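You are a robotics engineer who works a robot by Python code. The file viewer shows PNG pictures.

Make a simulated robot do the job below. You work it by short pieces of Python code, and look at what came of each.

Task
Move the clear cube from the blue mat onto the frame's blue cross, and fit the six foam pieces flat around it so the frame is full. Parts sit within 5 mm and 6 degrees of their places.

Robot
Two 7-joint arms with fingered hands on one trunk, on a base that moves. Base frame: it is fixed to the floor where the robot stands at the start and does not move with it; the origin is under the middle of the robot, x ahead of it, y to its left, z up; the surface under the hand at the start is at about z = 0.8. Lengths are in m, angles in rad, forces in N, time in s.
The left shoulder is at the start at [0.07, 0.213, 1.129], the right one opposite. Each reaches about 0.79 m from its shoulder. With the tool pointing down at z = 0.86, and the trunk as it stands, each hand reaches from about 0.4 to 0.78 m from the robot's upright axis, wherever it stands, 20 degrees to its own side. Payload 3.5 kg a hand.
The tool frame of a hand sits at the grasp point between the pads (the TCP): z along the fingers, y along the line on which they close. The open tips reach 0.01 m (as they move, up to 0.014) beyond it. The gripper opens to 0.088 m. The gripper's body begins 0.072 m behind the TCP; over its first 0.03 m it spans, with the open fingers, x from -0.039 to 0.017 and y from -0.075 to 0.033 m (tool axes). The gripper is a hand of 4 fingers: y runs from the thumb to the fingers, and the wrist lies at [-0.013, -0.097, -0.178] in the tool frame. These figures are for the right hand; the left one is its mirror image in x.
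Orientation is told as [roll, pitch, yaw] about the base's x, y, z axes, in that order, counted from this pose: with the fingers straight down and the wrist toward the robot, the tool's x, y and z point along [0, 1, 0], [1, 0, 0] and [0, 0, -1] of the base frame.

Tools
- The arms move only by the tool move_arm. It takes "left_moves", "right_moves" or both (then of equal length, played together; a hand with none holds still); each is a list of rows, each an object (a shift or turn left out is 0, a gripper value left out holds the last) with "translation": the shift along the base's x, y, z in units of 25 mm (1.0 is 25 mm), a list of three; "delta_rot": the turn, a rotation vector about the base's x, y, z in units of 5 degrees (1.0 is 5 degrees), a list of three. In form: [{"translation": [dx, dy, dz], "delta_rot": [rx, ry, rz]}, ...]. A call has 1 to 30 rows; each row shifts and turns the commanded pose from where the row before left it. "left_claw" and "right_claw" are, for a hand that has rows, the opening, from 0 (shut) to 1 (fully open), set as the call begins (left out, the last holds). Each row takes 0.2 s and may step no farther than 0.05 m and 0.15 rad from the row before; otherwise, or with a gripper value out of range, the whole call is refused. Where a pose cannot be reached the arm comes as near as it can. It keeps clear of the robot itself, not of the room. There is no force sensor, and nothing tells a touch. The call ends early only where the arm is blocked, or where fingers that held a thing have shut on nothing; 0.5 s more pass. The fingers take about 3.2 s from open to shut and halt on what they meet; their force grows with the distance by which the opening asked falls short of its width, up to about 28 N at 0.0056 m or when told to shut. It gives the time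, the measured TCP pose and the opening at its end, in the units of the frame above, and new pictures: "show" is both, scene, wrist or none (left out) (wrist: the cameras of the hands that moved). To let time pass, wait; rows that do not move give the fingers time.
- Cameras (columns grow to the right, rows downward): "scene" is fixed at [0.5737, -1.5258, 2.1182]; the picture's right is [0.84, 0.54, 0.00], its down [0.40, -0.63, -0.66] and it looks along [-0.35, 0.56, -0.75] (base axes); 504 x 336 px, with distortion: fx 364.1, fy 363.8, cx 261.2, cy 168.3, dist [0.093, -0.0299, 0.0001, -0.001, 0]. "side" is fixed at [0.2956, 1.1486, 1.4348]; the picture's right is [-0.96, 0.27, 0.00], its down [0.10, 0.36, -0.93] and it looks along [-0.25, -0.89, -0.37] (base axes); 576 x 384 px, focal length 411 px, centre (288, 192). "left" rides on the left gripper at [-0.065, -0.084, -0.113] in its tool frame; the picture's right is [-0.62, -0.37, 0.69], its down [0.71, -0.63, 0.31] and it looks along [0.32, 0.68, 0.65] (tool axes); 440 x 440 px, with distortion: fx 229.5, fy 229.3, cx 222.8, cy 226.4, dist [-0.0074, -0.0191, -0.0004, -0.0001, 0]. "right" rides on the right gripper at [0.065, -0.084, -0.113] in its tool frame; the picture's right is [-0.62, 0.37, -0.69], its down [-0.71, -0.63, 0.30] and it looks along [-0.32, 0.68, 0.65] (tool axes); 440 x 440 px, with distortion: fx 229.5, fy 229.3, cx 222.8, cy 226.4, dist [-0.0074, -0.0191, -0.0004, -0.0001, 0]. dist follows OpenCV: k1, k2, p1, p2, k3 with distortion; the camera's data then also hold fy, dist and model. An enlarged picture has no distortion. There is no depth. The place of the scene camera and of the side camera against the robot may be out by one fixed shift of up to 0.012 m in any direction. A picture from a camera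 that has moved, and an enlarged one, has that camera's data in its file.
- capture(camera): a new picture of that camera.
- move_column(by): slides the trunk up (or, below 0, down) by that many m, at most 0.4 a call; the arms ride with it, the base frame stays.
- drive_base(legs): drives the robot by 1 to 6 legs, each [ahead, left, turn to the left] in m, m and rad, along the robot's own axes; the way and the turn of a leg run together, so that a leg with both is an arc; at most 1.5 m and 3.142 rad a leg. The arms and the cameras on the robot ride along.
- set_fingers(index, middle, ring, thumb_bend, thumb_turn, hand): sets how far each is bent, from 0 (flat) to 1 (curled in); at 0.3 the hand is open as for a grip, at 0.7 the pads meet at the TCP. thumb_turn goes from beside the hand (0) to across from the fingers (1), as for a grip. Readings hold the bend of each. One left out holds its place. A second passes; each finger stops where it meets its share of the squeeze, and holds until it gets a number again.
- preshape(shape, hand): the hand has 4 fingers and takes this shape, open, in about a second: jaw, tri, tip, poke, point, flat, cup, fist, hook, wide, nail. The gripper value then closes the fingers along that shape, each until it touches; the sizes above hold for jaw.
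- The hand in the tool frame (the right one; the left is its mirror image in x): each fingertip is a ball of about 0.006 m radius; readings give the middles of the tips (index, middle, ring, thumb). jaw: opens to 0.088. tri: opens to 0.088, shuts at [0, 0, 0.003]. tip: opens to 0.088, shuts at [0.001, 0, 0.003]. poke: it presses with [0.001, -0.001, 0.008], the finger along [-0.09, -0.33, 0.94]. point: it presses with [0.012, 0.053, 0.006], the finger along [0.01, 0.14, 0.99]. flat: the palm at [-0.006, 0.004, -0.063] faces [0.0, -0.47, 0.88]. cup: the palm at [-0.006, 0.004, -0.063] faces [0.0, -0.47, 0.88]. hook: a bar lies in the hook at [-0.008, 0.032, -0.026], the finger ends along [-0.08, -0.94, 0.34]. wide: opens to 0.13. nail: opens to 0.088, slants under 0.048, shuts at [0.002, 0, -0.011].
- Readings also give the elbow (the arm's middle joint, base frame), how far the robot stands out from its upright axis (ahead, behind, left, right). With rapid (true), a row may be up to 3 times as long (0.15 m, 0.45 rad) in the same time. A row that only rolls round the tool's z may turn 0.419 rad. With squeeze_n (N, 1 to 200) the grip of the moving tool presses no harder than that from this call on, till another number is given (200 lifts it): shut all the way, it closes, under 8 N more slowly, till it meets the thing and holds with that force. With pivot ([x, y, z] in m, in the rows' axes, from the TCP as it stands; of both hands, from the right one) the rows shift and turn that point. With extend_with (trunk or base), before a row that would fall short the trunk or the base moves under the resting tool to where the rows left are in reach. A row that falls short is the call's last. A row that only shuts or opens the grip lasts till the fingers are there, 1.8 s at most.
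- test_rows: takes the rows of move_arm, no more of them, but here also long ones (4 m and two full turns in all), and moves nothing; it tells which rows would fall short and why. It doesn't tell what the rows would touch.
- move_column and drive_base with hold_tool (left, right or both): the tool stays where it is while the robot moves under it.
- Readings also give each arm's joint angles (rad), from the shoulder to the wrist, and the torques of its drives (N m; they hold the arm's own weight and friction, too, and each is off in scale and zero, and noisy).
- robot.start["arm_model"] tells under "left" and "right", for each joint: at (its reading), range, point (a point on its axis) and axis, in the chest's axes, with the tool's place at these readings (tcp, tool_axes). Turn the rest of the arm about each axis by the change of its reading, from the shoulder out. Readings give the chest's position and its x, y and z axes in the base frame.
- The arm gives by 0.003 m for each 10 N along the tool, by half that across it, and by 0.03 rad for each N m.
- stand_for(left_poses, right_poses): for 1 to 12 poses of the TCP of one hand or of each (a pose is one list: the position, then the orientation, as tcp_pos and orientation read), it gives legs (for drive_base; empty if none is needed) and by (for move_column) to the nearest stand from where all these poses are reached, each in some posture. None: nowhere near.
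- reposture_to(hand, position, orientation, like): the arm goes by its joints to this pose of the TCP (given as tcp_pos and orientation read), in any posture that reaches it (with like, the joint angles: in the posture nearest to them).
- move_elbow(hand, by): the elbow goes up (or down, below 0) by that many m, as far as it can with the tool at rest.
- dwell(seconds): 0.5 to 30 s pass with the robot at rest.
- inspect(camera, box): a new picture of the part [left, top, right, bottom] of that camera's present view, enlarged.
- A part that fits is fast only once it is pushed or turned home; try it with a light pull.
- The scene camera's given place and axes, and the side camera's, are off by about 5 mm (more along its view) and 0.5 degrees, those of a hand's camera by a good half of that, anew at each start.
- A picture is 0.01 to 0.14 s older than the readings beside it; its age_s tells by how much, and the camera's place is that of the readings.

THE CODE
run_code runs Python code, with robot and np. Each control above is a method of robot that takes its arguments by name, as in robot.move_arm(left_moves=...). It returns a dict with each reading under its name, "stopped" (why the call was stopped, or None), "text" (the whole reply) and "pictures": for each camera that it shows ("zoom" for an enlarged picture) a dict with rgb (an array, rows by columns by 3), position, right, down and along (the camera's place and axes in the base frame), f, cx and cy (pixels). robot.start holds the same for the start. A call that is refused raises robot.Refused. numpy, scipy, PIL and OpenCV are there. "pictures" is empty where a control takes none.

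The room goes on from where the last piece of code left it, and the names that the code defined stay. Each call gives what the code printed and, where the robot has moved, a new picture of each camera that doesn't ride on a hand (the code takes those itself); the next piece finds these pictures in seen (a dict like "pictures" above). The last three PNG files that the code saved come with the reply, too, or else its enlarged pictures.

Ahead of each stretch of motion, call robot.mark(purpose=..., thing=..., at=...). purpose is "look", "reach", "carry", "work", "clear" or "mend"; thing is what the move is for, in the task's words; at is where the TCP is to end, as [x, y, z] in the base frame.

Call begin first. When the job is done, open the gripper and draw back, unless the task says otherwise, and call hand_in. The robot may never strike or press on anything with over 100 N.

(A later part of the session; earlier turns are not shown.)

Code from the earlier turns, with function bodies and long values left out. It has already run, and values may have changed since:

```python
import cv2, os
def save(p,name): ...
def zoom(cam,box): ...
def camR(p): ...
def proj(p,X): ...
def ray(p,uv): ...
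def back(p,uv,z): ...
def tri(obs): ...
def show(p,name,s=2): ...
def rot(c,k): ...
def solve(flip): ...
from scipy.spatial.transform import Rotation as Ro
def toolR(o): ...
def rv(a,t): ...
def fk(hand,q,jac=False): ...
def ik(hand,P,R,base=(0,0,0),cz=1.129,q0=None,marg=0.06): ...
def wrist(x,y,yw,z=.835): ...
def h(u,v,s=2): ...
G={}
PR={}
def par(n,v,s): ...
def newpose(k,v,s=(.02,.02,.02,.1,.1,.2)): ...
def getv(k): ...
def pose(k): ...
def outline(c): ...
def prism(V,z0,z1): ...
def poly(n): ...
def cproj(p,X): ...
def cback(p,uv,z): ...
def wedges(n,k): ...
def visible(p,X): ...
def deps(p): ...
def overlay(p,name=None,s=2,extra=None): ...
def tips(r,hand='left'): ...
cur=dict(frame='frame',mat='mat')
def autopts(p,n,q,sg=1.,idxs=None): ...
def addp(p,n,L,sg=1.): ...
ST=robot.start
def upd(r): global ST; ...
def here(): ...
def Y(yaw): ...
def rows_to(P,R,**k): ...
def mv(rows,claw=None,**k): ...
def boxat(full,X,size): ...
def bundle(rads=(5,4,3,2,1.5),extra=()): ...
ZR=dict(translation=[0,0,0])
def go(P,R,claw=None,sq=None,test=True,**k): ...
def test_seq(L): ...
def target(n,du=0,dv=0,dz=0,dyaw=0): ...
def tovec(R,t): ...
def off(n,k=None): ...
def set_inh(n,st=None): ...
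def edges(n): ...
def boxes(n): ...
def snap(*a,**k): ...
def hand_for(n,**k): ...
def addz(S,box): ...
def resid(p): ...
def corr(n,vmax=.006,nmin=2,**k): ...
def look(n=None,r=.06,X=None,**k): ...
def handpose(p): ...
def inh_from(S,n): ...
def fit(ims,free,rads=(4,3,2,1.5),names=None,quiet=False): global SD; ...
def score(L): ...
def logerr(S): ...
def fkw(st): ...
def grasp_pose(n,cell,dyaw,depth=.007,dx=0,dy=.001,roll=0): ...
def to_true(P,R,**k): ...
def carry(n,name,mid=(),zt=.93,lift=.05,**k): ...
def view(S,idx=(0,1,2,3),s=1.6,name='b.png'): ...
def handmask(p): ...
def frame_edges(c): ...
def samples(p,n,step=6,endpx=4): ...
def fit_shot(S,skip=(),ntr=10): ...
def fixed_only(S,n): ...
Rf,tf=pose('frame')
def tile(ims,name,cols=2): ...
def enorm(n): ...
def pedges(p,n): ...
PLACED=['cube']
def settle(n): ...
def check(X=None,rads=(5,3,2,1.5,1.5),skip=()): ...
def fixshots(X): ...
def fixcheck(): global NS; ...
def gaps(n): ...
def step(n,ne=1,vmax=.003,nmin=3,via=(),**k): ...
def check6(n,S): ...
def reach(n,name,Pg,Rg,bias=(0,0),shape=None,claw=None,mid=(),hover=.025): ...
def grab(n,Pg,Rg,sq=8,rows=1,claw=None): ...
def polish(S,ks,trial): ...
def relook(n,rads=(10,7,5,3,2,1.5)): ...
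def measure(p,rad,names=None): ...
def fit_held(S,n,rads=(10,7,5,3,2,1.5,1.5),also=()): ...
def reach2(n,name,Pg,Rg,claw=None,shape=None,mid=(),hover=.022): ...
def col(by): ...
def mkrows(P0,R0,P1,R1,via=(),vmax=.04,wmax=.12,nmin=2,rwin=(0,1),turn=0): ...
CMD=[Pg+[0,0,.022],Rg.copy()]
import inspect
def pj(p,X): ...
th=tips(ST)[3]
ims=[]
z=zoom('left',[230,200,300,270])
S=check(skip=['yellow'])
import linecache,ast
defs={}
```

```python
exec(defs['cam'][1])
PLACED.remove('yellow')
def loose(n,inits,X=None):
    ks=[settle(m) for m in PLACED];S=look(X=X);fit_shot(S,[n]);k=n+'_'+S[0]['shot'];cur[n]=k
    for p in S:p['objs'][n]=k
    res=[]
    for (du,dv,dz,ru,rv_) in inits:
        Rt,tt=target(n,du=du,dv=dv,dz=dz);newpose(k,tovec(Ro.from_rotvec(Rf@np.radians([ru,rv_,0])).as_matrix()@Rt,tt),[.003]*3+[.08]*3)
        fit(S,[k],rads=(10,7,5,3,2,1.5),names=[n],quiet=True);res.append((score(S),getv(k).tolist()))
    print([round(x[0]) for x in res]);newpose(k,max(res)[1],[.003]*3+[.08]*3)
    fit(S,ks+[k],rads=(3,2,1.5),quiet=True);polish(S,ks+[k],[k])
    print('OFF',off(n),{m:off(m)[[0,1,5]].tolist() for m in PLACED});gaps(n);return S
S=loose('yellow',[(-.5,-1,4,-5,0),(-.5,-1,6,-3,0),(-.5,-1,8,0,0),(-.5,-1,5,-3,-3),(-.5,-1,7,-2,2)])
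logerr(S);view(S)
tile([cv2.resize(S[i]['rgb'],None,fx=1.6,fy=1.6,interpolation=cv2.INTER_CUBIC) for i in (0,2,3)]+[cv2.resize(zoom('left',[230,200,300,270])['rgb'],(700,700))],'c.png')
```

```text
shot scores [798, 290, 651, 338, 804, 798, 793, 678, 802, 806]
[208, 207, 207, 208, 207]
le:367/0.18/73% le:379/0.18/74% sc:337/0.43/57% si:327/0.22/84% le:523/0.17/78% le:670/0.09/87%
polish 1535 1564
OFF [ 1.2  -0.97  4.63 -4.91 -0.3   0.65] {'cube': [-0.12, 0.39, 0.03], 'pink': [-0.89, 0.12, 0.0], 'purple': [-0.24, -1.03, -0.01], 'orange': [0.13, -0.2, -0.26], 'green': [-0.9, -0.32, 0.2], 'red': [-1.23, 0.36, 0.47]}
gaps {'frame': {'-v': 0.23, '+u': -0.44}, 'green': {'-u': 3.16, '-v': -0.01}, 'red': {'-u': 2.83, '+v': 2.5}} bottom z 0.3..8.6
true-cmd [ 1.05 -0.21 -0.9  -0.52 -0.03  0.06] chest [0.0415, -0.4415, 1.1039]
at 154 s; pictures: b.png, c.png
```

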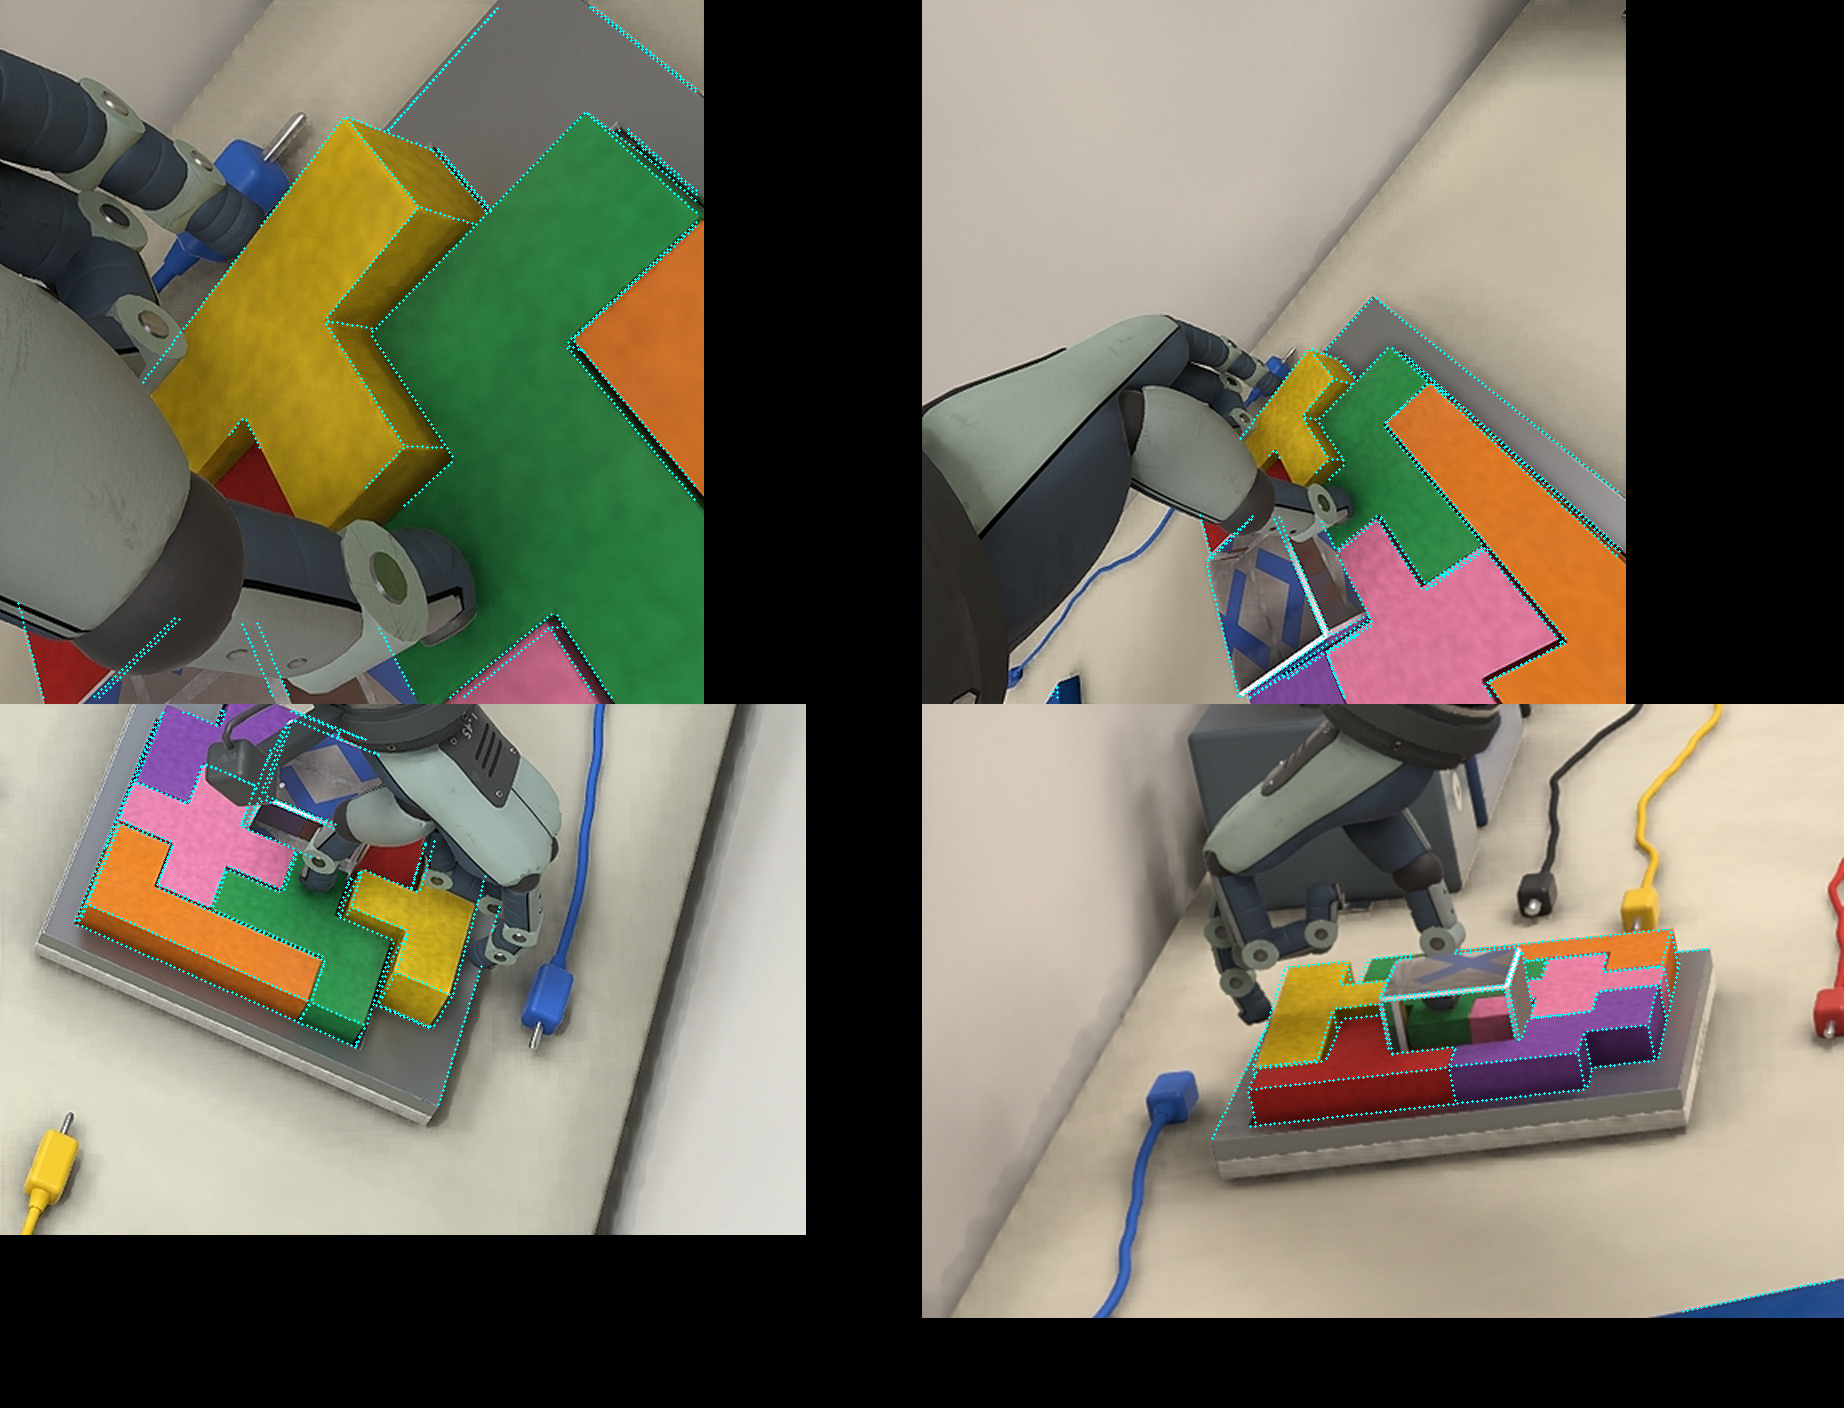

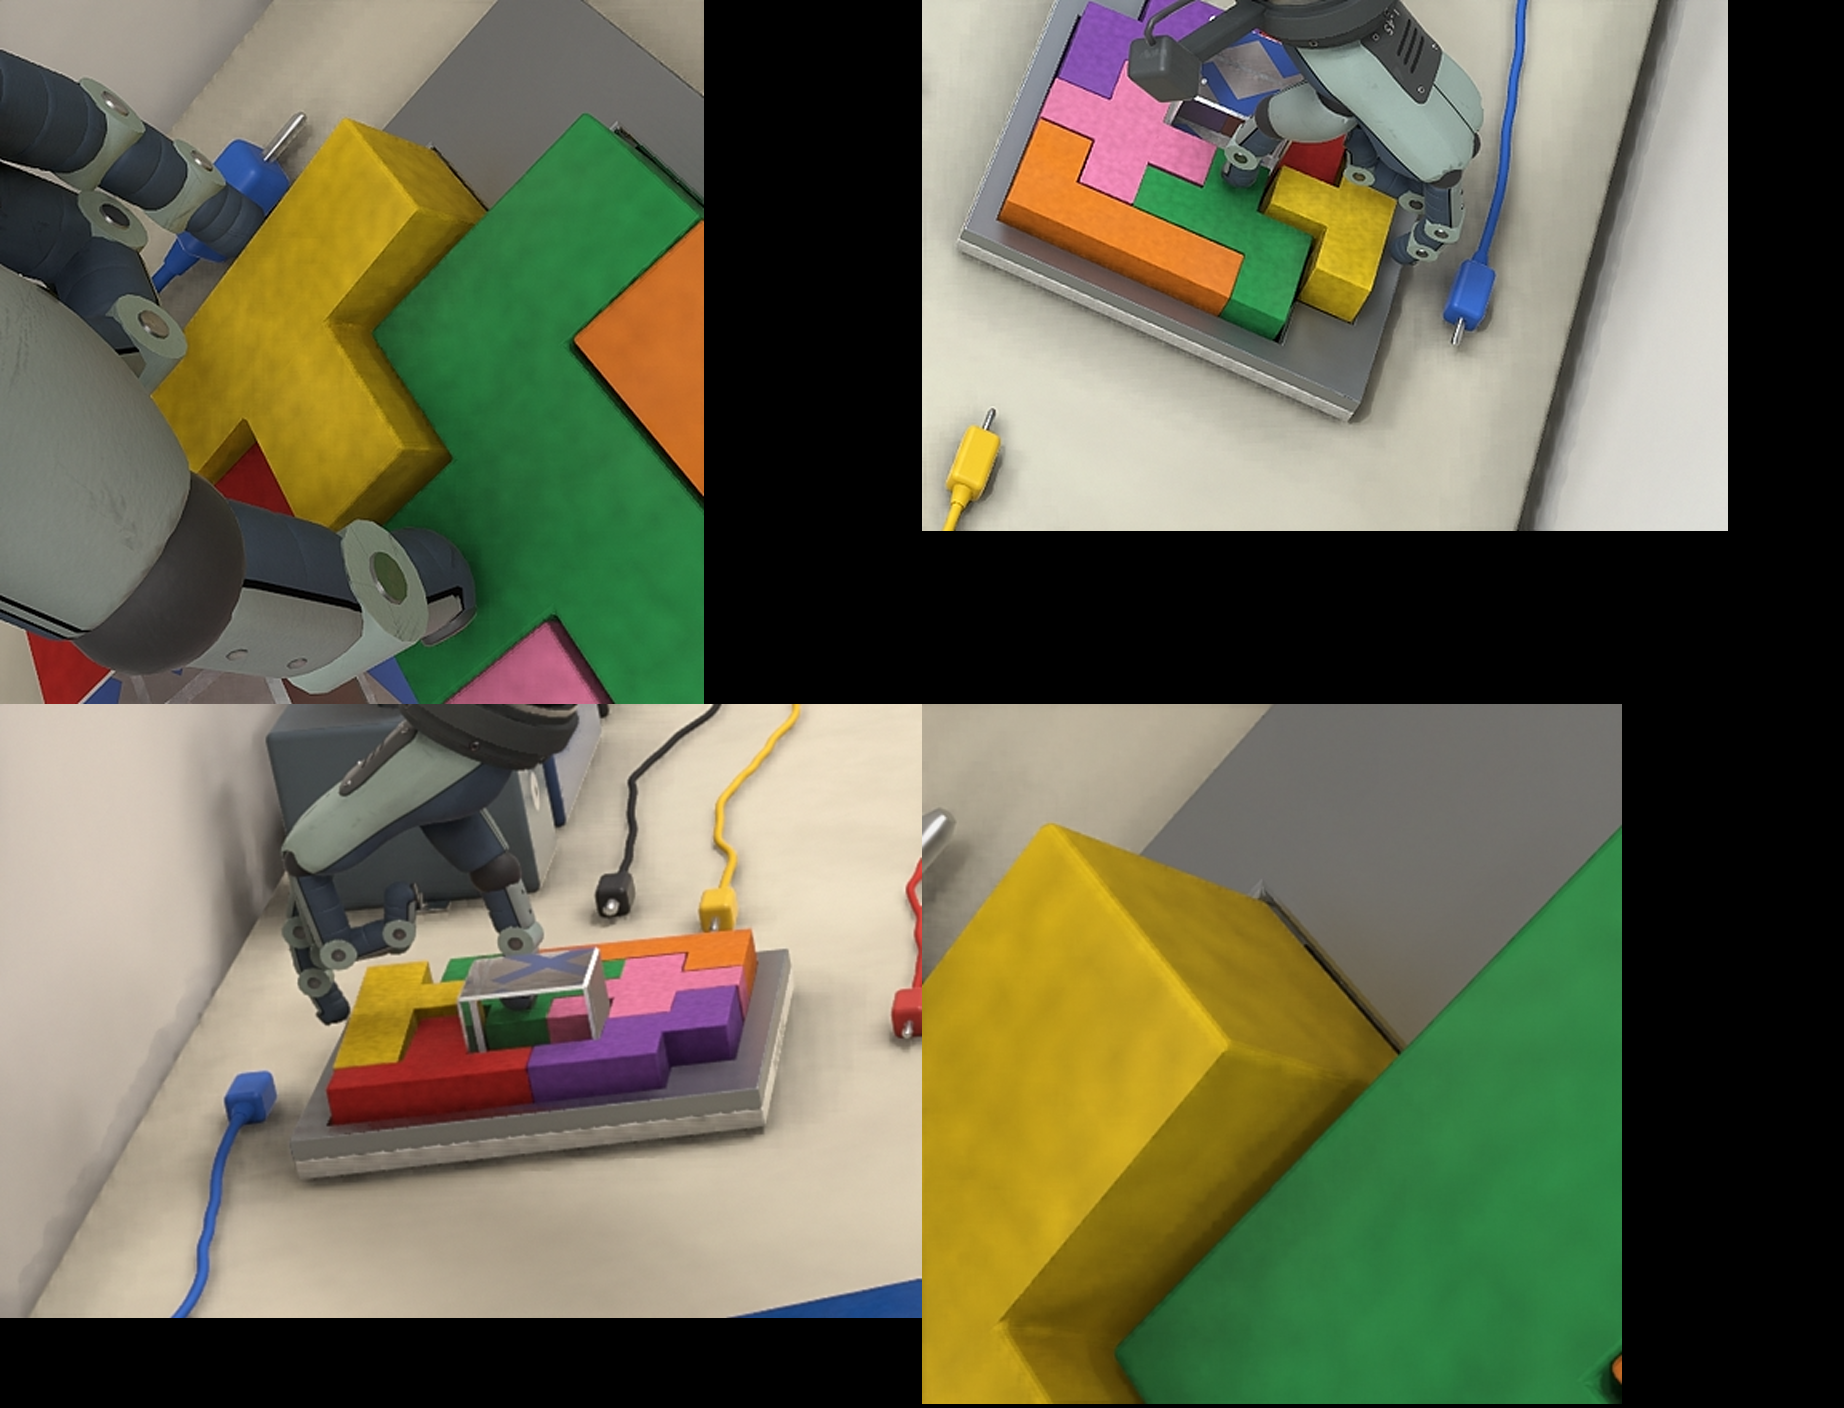

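```python
ks=[cur[m] for m in PLACED]+[cur['yellow']]
polish(S,ks,[S[0]['shot']]+ks);print('OFF',off('yellow'),{m:off(m)[[0,1,5]].tolist() for m in PLACED});gaps('yellow')
G0=dict(G);PR0=dict(PR)
print({k_:(round(G[k_],5),PR[k_]) for k_ in G if k_.startswith('frame.')})
best=[]
for dx_,dy_ in [(0,0),(.0007,0),(-.0007,0),(0,.0007),(0,-.0007),(.0007,-.0007),(.0014,0)]:
    G.update(G0)
    for a_,s_ in (('x',.002),('y',.002),('yaw',.02)):PR['frame.'+a_]=(G['frame.'+a_],s_)
    G['frame.x']+=dx_;G['frame.y']+=dy_
    fit(S,ks+['frame.x','frame.y','frame.yaw',S[0]['shot']],rads=(3,2,1.5,1.5),quiet=True)
    print(round(score(S)),np.round([(G['frame.x']-G0['frame.x'])*1e3,(G['frame.y']-G0['frame.y'])*1e3,np.degrees(G['frame.yaw']-G0['frame.yaw'])],2),off('yellow'))
    best.append((score(S),len(best),dict(G)))
G.update(max(best)[2]);polish(S,ks+['frame.x','frame.y','frame.yaw'],[S[0]['shot']]+ks);PR.update(PR0)
print('OFF',off('yellow'),{m:off(m)[[0,1,5]].tolist() for m in PLACED});gaps('yellow');view(S)
print((tips(ST)-target('yellow')[1])@Rf*1e3, ST['left_fingertips'])
```

```text
le:419/0.18/73% le:388/0.15/82% sc:363/0.39/68% si:340/0.20/85% le:564/0.17/79% le:742/0.09/88%
polish 1561 1766
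OFF [ 0.05 -0.99  4.63 -4.89 -0.25  0.62] {'cube': [0.08, 0.39, 0.1], 'pink': [-0.93, 0.09, 0.0], 'purple': [-0.17, -1.03, -0.06], 'orange': [-0.97, -0.21, -0.25], 'green': [-2.2, -0.33, 0.19], 'red': [-1.25, 0.37, 0.41]}
gaps {'frame': {'-v': 0.21, '+u': 0.73}, 'green': {'-u': 3.3, '-v': -0.01}, 'red': {'-u': 1.72, '+v': 2.49}} bottom z 0.3..8.5
{'frame.x': (np.float64(0.65602), (0.6463, 0.03)), 'frame.y': (np.float64(-0.53437), (-0.5207, 0.03)), 'frame.z': (np.float64(0.80983), (0.812, 0.03)), 'frame.rx': (0.0, (0.0, 0)), 'frame.ry': (0.0, (0.0, 0)), 'frame.yaw': (np.float64(0.04276), (0.048869219055841226, 0.1))}
1852 [-0.14 -0.34  0.04] [ 0.18 -0.98  4.55 -4.9  -0.16  0.56]
1700 [-0.08 -0.33  0.05] [ 0.16 -0.94  4.53 -4.92 -0.3   0.52]
1748 [-0.21 -0.35  0.03] [ 0.17 -1.02  4.58 -4.85  0.03  0.63]
1675 [-0.05 -0.17 -0.16] [ 0.06 -1.01  4.48 -4.93 -0.11  0.76]
1736 [-0.14 -0.32  0.03] [ 0.18 -0.97  4.59 -4.84 -0.2   0.56]
1674 [-0.1  -0.32  0.03] [ 0.16 -0.96  4.6  -4.84 -0.24  0.55]
1658 [-0.08 -0.35  0.05] [ 0.16 -0.93  4.52 -4.95 -0.3   0.5 ]
le:421/0.18/75% le:389/0.14/82% sc:366/0.19/77% si:341/0.17/85% le:557/0.17/81% le:745/0.10/89%
polish 1853 1853
OFF [ 0.18 -0.98  4.54 -4.91 -0.16  0.56] {'cube': [0.21, 0.5, 0.07], 'pink': [-0.84, 0.16, -0.05], 'purple': [-0.04, -0.93, -0.05], 'orange': [-0.91, -0.17, -0.29], 'green': [-2.12, -0.32, 0.16], 'red': [-1.15, 0.35, 0.44]}
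gaps {'frame': {'-v': 0.23, '+u': 0.64}, 'green': {'-u': 3.33, '-v': 0.03}, 'red': {'-u': 1.8, '+v': 2.46}} bottom z 0.3..8.4
[[ 24.5905 -13.8059  28.2635]
 [ -9.9389  -5.3968  72.7534]
 [-11.0915   7.5786  79.6251]
 [-44.3696 -13.3663  32.8522]] [[0.0006, 0.0327, 0.0029], [0.0081, -0.0041, -0.0399], [0.021, -0.0058, -0.0468], [-0.0001, -0.0364, 0.0017]]
at 154 s; pictures: b.png
```

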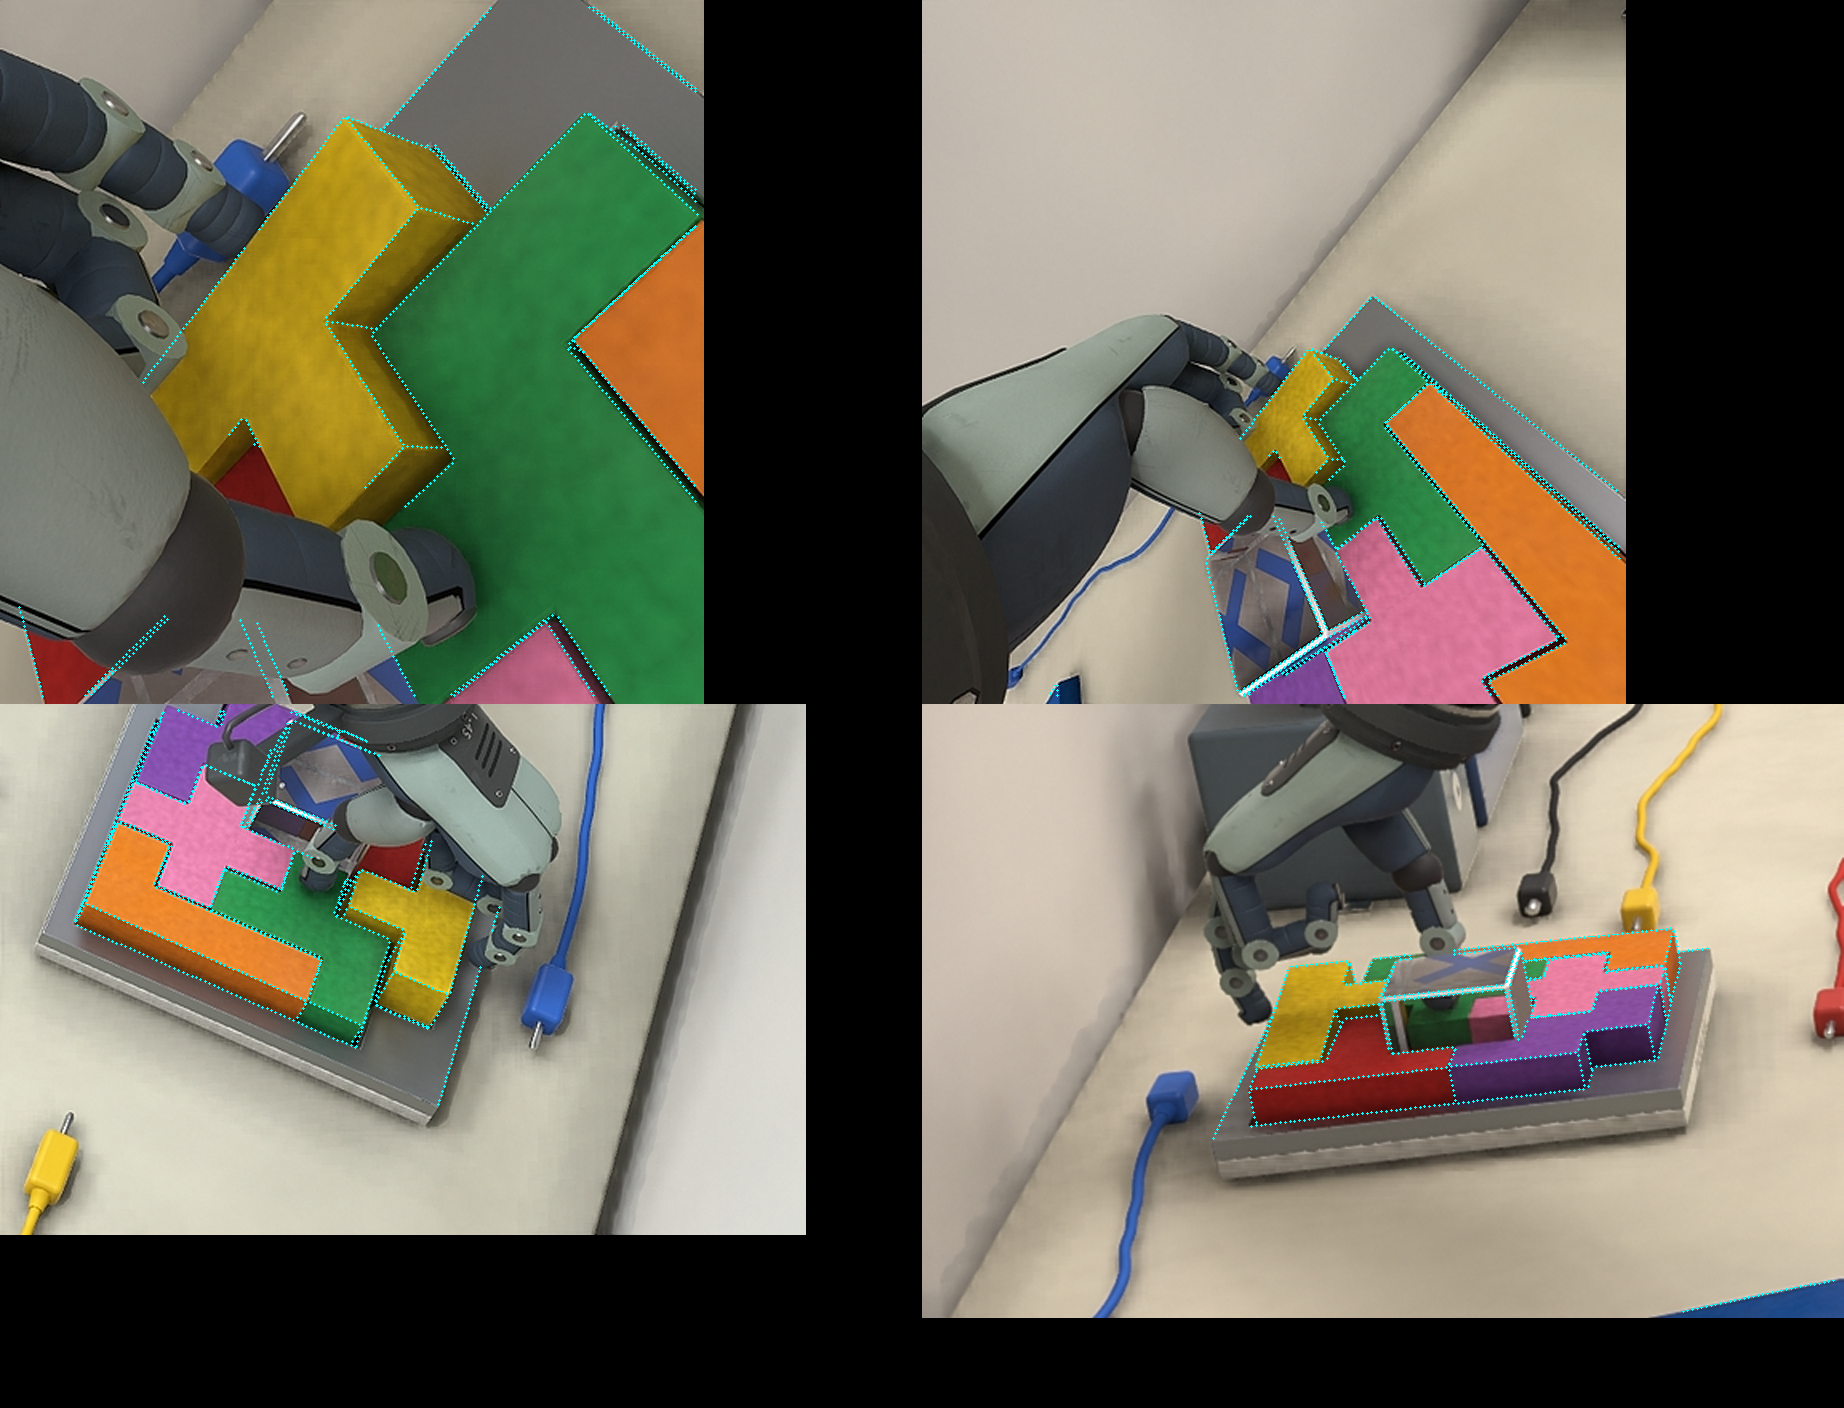

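```python
Rf=pose('frame')[0];OY=target('yellow')[1];TI=np.array(ST['left_fingertips'][0])
def ix(u,v,z): return OY+Rf@np.array([u,v,z])/1e3-CMD[1]@TI-np.array([.3,-.3,-.7])/1e3
robot.mark(purpose="mend",thing="yellow foam piece",at=ix(0,-35,30.5).tolist())
go(ix(0,-35,41.5),CMD[1],via=[CMD[0]+[0,-.001,.012],ix(16,-22,46),ix(2,-33.5,45)],vmax=.008)
go(ix(-.6,-34.0,34.5),CMD[1],via=[ix(0,-35,39)],vmax=.0015,test=False)
print(ST['left_joint torques'],ST['left_fingertips'],(tips(ST)-OY)@Rf*1e3)
S=loose('yellow',[(0,0,0,0,0),(0,.7,0,0,0),(0,-.5,2.5,-3,0),(.2,-1,4.5,-4.9,0),(-.5,0,1.5,-2,0)]);logerr(S);view(S)
```

```text
t 155.6 pos [0.6793, -0.5723, 0.8554] ori [-0.46  2.81  1.55] w 0.0541 stopped None
   err mm [-0.6 -1.4 -1.2] deg [-0.42 -0.16  0.03] q [2.037, -0.143, 0.396, 1.215, 0.635, -0.223, 0.284]
t 157.1 pos [0.6778, -0.5707, 0.8505] ori [-0.46  2.81  1.55] w 0.0528 stopped None
   err mm [-1.4 -0.8  0.9] deg [-0.42 -0.16  0.03] q [2.025, -0.143, 0.394, 1.218, 0.632, -0.208, 0.29]
[15.52, 2.33, 1.89, -4.19, 0.08, 0.51, 0.01] [[0.0006, 0.0327, 0.0029], [0.0081, -0.0041, -0.0399], [0.021, -0.0058, -0.0468], [0.0007, -0.0331, 0.0025]] [[ -2.3306 -34.4577  36.1635]
 [-36.8599 -26.0486  80.6534]
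 [-38.0125 -13.0732  87.5251]
 [-68.0215 -33.278   39.7852]]
shot scores [909, 909, 910, 909, 914, 908, 909, 911, 910, 910]
[133, 133, 134, 28, 134]
le:447/0.17/82% le:307/0.14/82% sc:337/0.22/78% si:322/0.18/88% le:369/0.16/82% le:539/0.11/90%
polish 1546 1546
OFF [ 0.67  1.37 -0.34  0.09 -0.2   0.24] {'cube': [0.17, 0.42, -0.03], 'pink': [-0.8, 0.06, 0.02], 'purple': [-0.0, -0.98, 0.19], 'orange': [-0.87, -0.26, -0.23], 'green': [-1.98, -0.5, -0.24], 'red': [-0.96, 0.5, 0.56]}
gaps {'frame': {'-v': 2.46, '+u': 0.4}, 'green': {'-u': 3.45, '-v': 2.74}, 'red': {'-u': 2.13, '+v': 0.1}} bottom z -0.5..-0.2
true-cmd [-0.06 -1.13 -0.2  -0.48 -0.07  0.06] chest [0.0414, -0.4416, 1.1039]
at 157 s; pictures: scene, side, b.png
```

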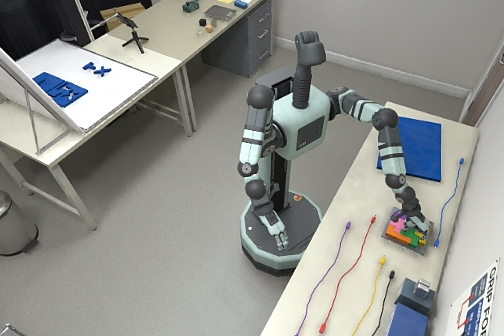

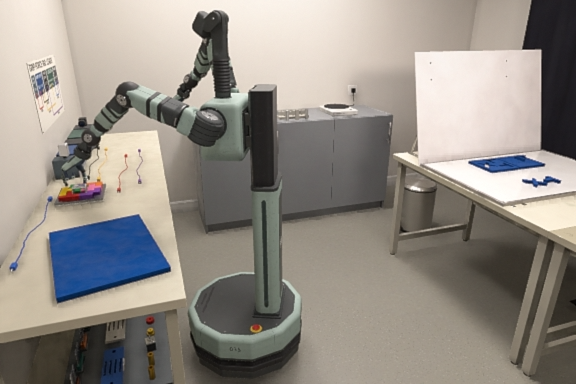

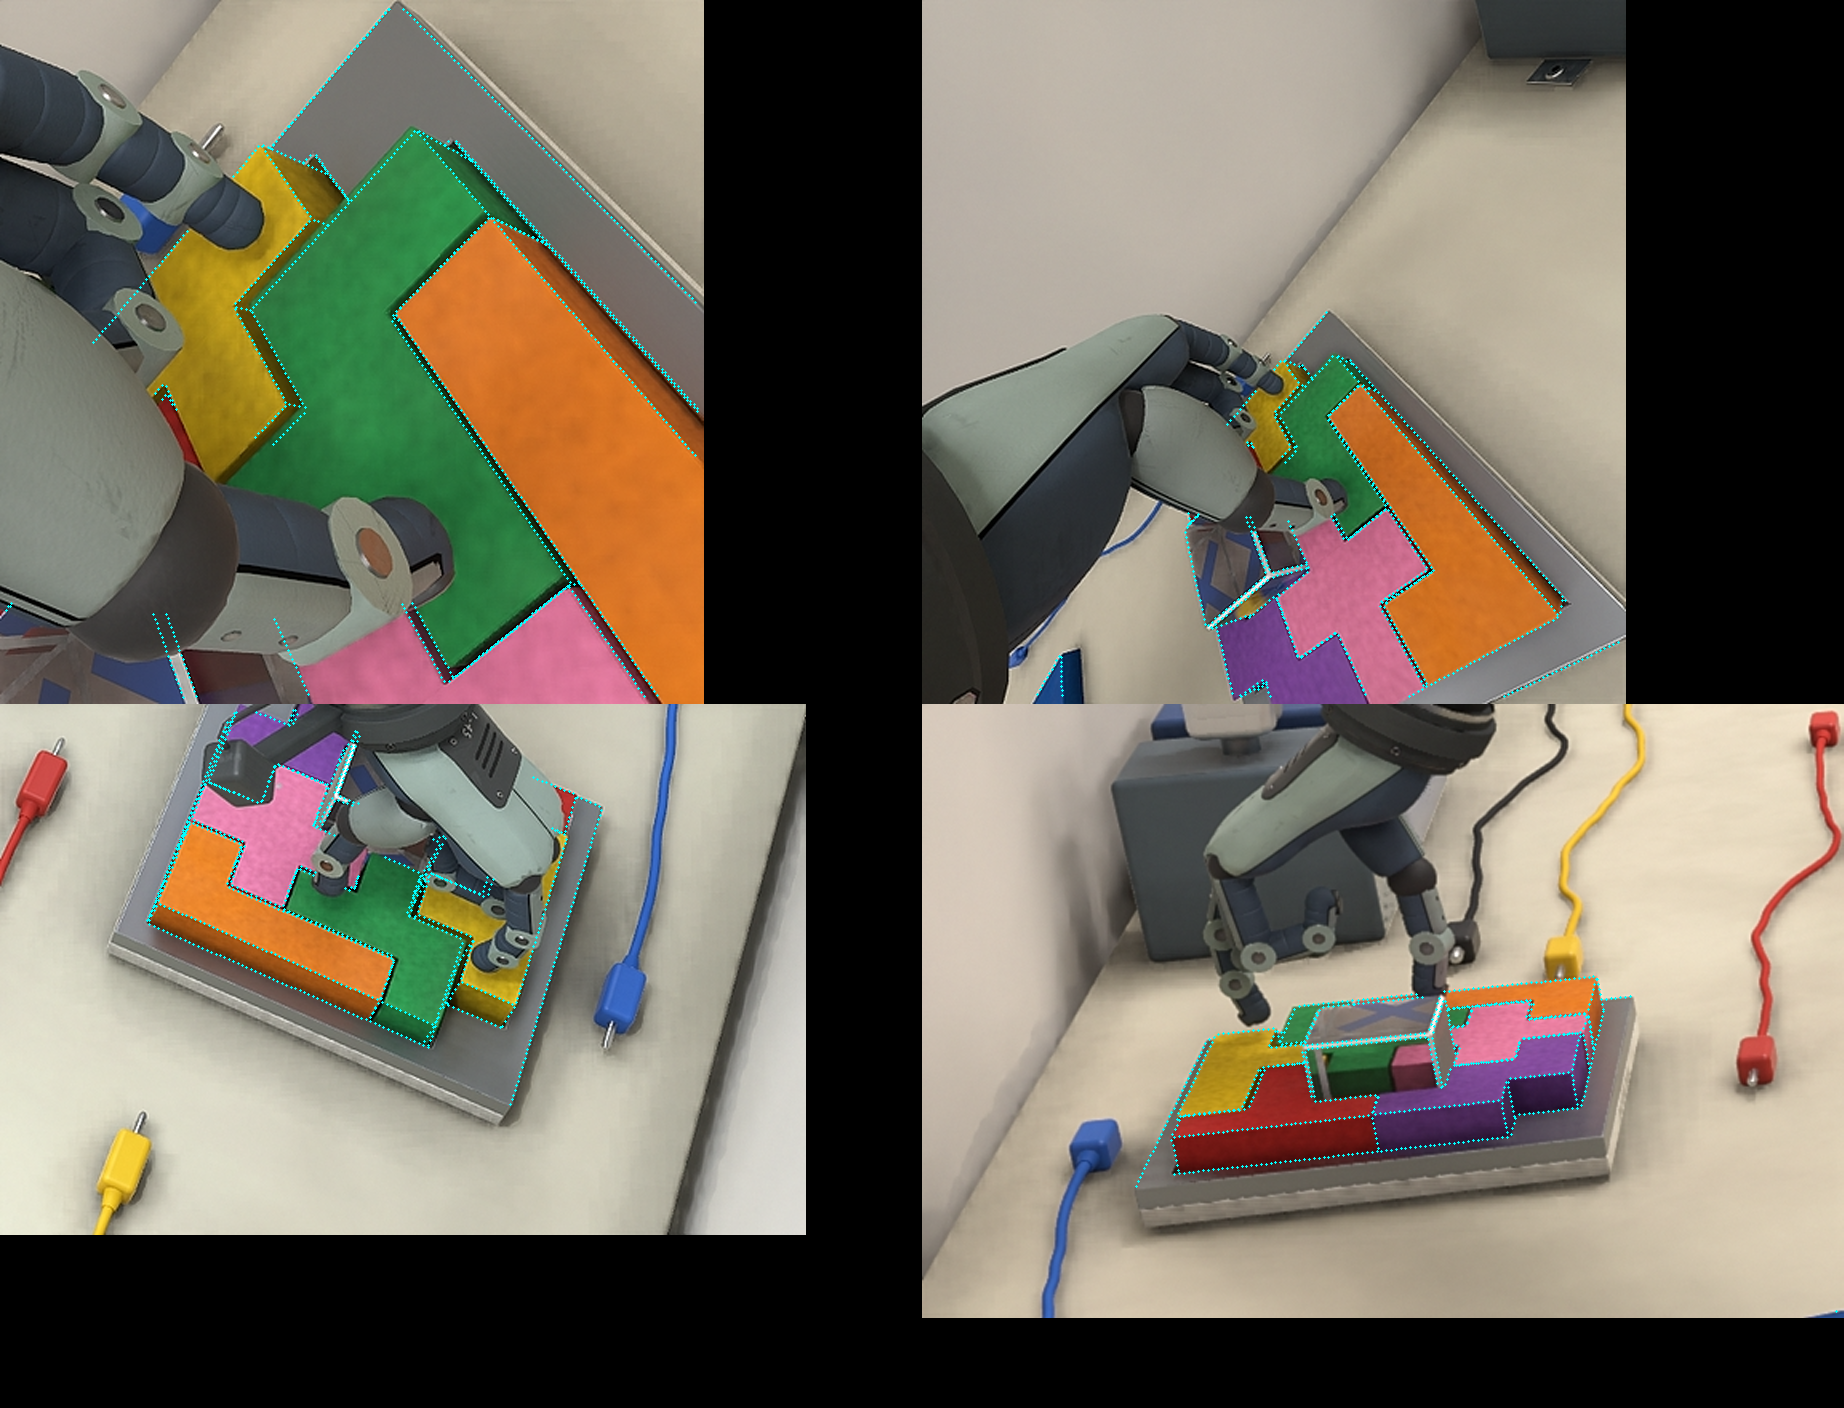

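```python
PLACED.append('yellow')
for m in PLACED[:-1]:
    print(m,end=' ');check6(m,S)
PE=np.array([.54,-.40,1.02])
robot.mark(purpose="clear",thing="yellow foam piece",at=PE.tolist())
go(PE,CMD[1],claw=1,via=[CMD[0]+[0,0,.04],CMD[0]+[-.02,.02,.10]],vmax=.035)
if ST['left_gripper_width']<.085: upd(robot.dwell(seconds=.5))
FF=fixcheck()
for m in PLACED:
    print(m,end=' ');check6(m,FF)
tile([overlay(p,s=1.6) for p in FF]+[cv2.resize(p['rgb'],None,fx=1.6,fy=1.6,interpolation=cv2.INTER_CUBIC) for p in FF],'b.png')
```

```text
cube le:13/0.08/100% le:43/0.11/93% sc:31/0.35/80% si:62/0.14/91% le:36/0.03/100%
6dof [ 0.2   0.34 -0.37 -0.07 -0.03 -0.07]
pink le:41/0.12/97% le:51/0.13/92% sc:36/0.26/83% si:30/0.25/73% le:13/0.07/100% le:112/0.12/86%
6dof [-0.99 -0.04 -0.21 -0.11  0.29  0.14]
purple le:29/0.19/55% sc:20/0.54/50% si:50/0.08/90% le:47/0.10/95%
6dof [ 0.07 -0.59 -0.26 -0.53 -0.32  0.29]
orange le:96/0.21/100% le:80/0.07/100% sc:71/0.19/87% si:41/0.33/60% le:77/0.10/100% le:163/0.13/99%
6dof [-0.78  0.01 -0.45  0.58 -0.31 -0.33]
green le:94/0.20/76% le:27/0.60/48% sc:45/0.45/55% si:9/0.58/33% le:64/0.12/78% le:64/0.16/71%
6dof [-0.15 -0.18 -1.1   0.05 -2.97 -1.4 ]
red le:1/0.09/100% le:2/0.38/50% sc:9/0.64/44% si:41/0.13/95% le:1/0.06/100%
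6dof [-0.63 -0.08 -0.58 -0.21 -0.25  0.9 ]
t 159.7 pos [0.5398, -0.3999, 1.0193] ori [0.   2.92 1.6 ] w 0.0854 stopped None
   err mm [-0.2  0.1 -0.7] deg [ 0.03 -0.03  0.06] q [2.896, 0.304, 0.436, 2.211, 0.744, -0.187, 0.288]
sc:510/0.14/80% si:366/0.15/91%
cube [ 0.23  0.47 -0.32  0.    0.    0.1 ]
pink [-0.77  0.15 -0.3   0.    0.    0.06]
purple [ 0.06 -0.87 -0.4   0.    0.    0.31]
orange [-0.87 -0.27 -0.35  0.    0.   -0.21]
green [-1.88 -0.52 -0.32  0.    0.   -0.18]
red [-0.95  0.56 -0.35  0.    0.    0.42]
yellow [ 0.57  1.43 -0.34  0.    0.    0.3 ]
cube sc:88/0.16/82% si:62/0.15/93%
6dof [ 0.34  0.52 -0.33  0.04 -0.16  0.12]
pink sc:51/0.14/88% si:31/0.15/96%
6dof [-0.79  0.22 -0.34  0.08  0.07  0.11]
purple sc:46/0.42/60% si:52/0.11/88%
6dof [ 0.06 -0.27 -0.16 -0.44 -0.38  0.43]
orange sc:71/0.13/87% si:45/0.18/80%
6dof [-0.81 -0.26 -0.44 -0.1  -0.13 -0.28]
green sc:55/0.35/60% si:12/0.12/83%
6dof [-0.85 -0.74 -0.13  0.54 -0.03  0.71]
red sc:36/0.08/80% si:42/0.10/95%
6dof [-0.95  0.55 -0.33 -0.13  0.02  0.33]
yellow sc:60/0.07/86% si:30/0.21/93%
6dof [ 0.49  1.51 -0.42  0.1   0.2   0.33]
at 160 s; pictures: scene, side, b.png
```

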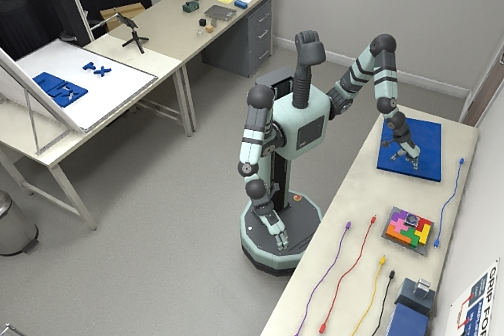

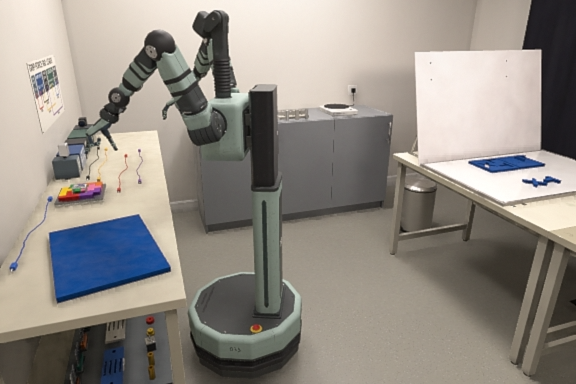

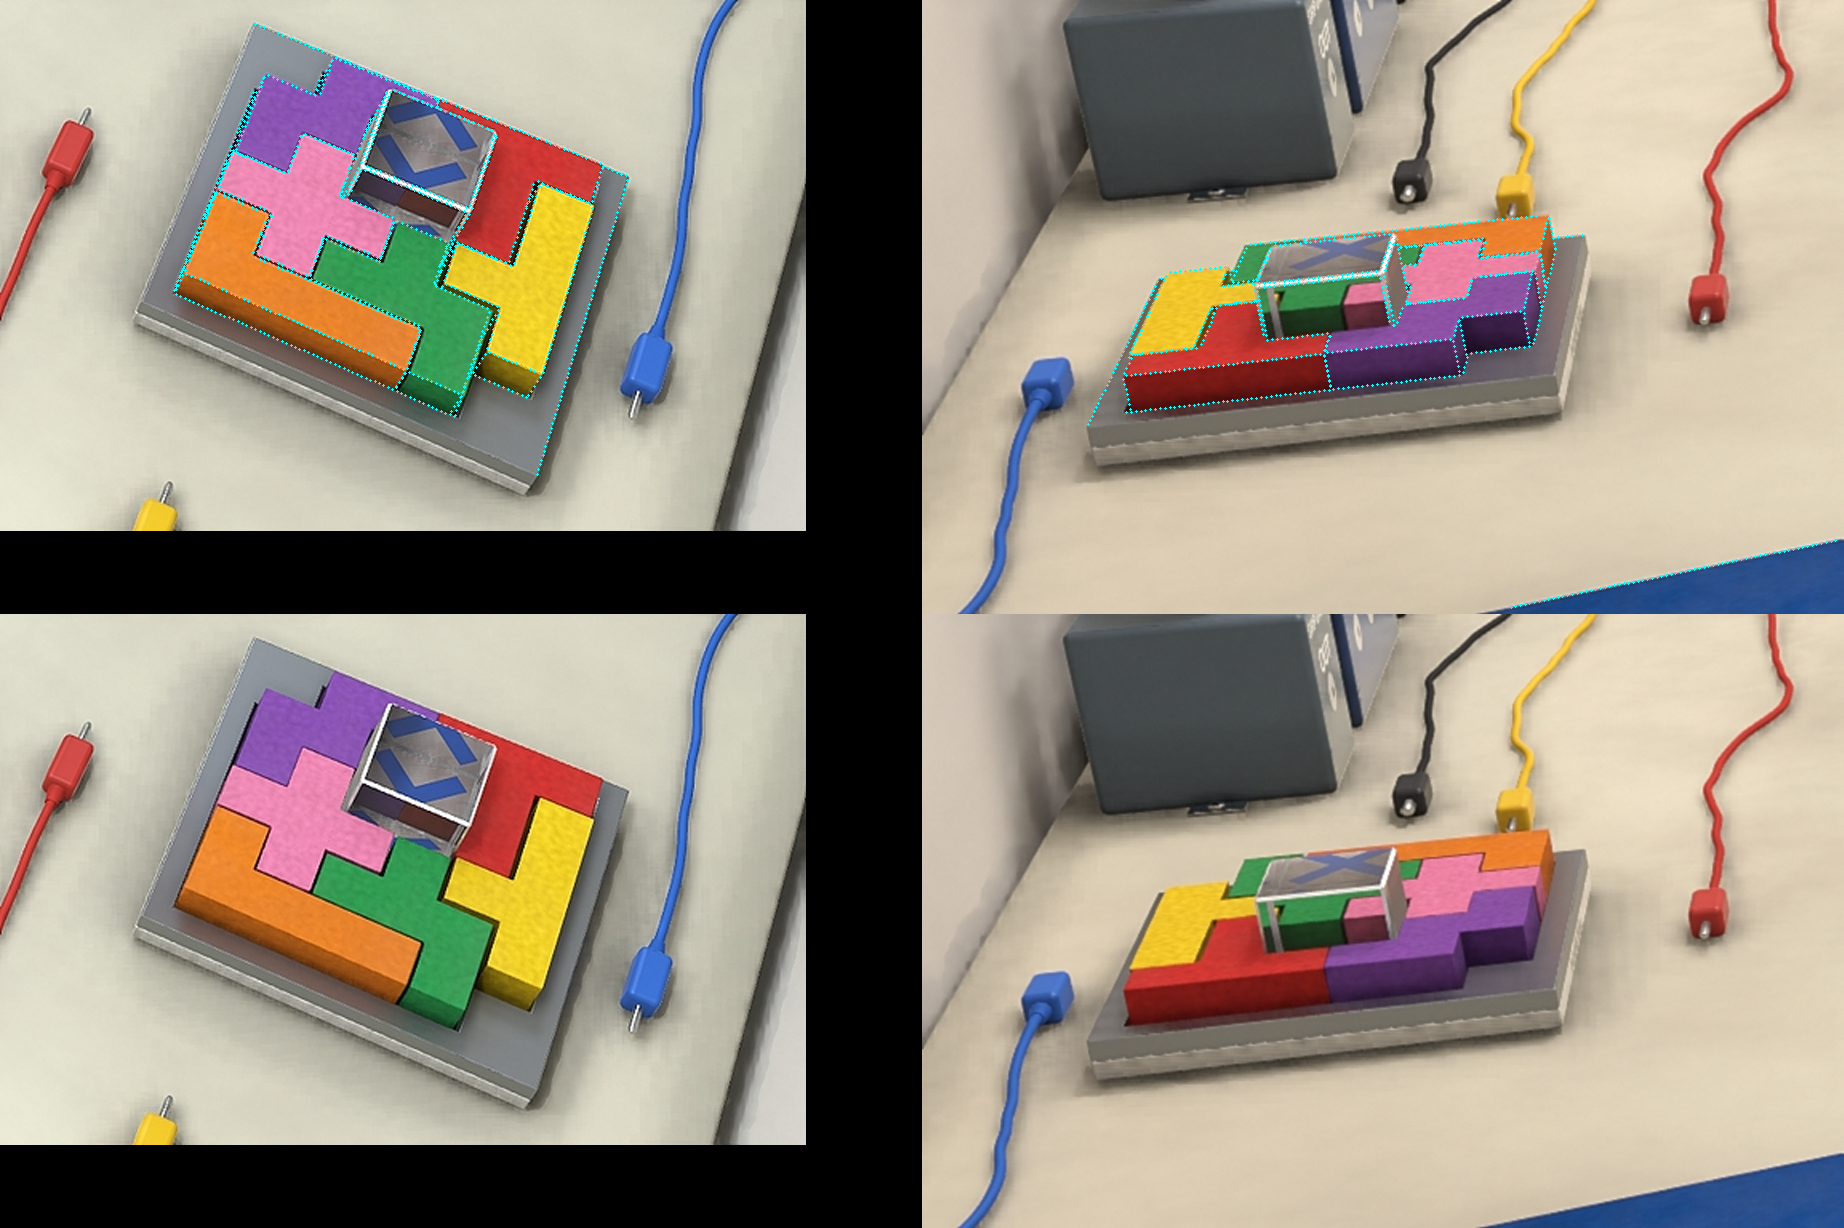

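```python
ks=[settle(m) for m in PLACED]
G[cur['green']+'.x']+=.001;G[cur['green']+'.yaw']+=np.radians(.7);ks=[settle(m) for m in PLACED]
S=look(X=pose('frame')[1]+[0,0,.02],r=.10);fit_shot(S)
polish(S,ks,[S[0]['shot']]+ks)
for m in PLACED:
    print(m,off(m),end=' ');check6(m,S)
view(S,idx=(0,2),s=2)
p0=robot.start['pictures']
now=[robot.capture(camera=c_)['pictures'][c_]['rgb'] for c_ in ('scene','side')]
tile([cv2.resize(a_,None,fx=1.6,fy=1.6,interpolation=cv2.INTER_CUBIC) for a_ in (p0['scene']['rgb'],now[0],p0['side']['rgb'],now[1])],'c.png')
print(ST['left_gripper_width'],ST['right_gripper_width'])
```

```text
shot scores [1217, 1217, 1217, 1217, 1217, 1217, 1217, 1219, 1217, 1219]
le:1088/0.18/84% le:239/0.22/74% sc:515/0.17/82% si:371/0.15/91% le:652/0.14/88% le:110/0.31/56%
polish 1892 1933
cube [ 0.29  0.3  -0.32  0.    0.    0.03] le:140/0.13/85% le:28/0.38/75% sc:86/0.18/82% si:63/0.21/87% le:78/0.21/85%
6dof [ 0.44  0.23 -0.28 -0.09 -0.17  0.02]
pink [-0.76  0.18 -0.32  0.    0.    0.05] le:97/0.23/86% le:14/0.15/100% sc:52/0.21/78% si:31/0.17/87% le:49/0.12/95%
6dof [-0.51  0.27 -0.27  0.29 -0.48  0.14]
purple [ 0.   -0.44 -0.32  0.    0.    0.15] le:121/0.32/72% le:20/0.21/85% sc:47/0.74/34% si:52/0.15/86% le:65/0.16/81% le:30/0.15/96%
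6dof [ 0.08 -0.7  -0.22 -0.67 -0.26  0.03]
orange [-0.82 -0.27 -0.34  0.    0.   -0.26] le:81/0.09/98% le:27/0.17/92% sc:70/0.08/85% si:44/0.19/75% le:59/0.06/100%
6dof [-0.85 -0.11 -0.31  0.34 -0.03 -0.27]
green [-0.57 -0.46 -0.34  0.    0.   -0.1 ] le:82/0.07/71% le:14/0.95/35% sc:53/0.43/56% si:8/0.15/75% le:47/0.06/72%
6dof [-0.33 -0.42 -0.72  0.58 -1.45  0.32]
red [-0.92  0.5  -0.34  0.    0.    0.28] le:70/0.25/81% le:14/0.20/71% sc:34/0.37/73% si:43/0.16/90% le:39/0.11/92%
6dof [-1.    0.15 -0.24 -0.56 -0.03  0.01]
yellow [ 0.6   1.39 -0.32  0.    0.    0.21] le:73/0.05/98% le:16/0.06/100% sc:57/0.08/89% si:29/0.24/96% le:42/0.04/100%
6dof [ 0.65  1.45 -0.32  0.14 -0.16  0.28]
0.0854 0.0879
at 160 s; pictures: b.png, c.png
```

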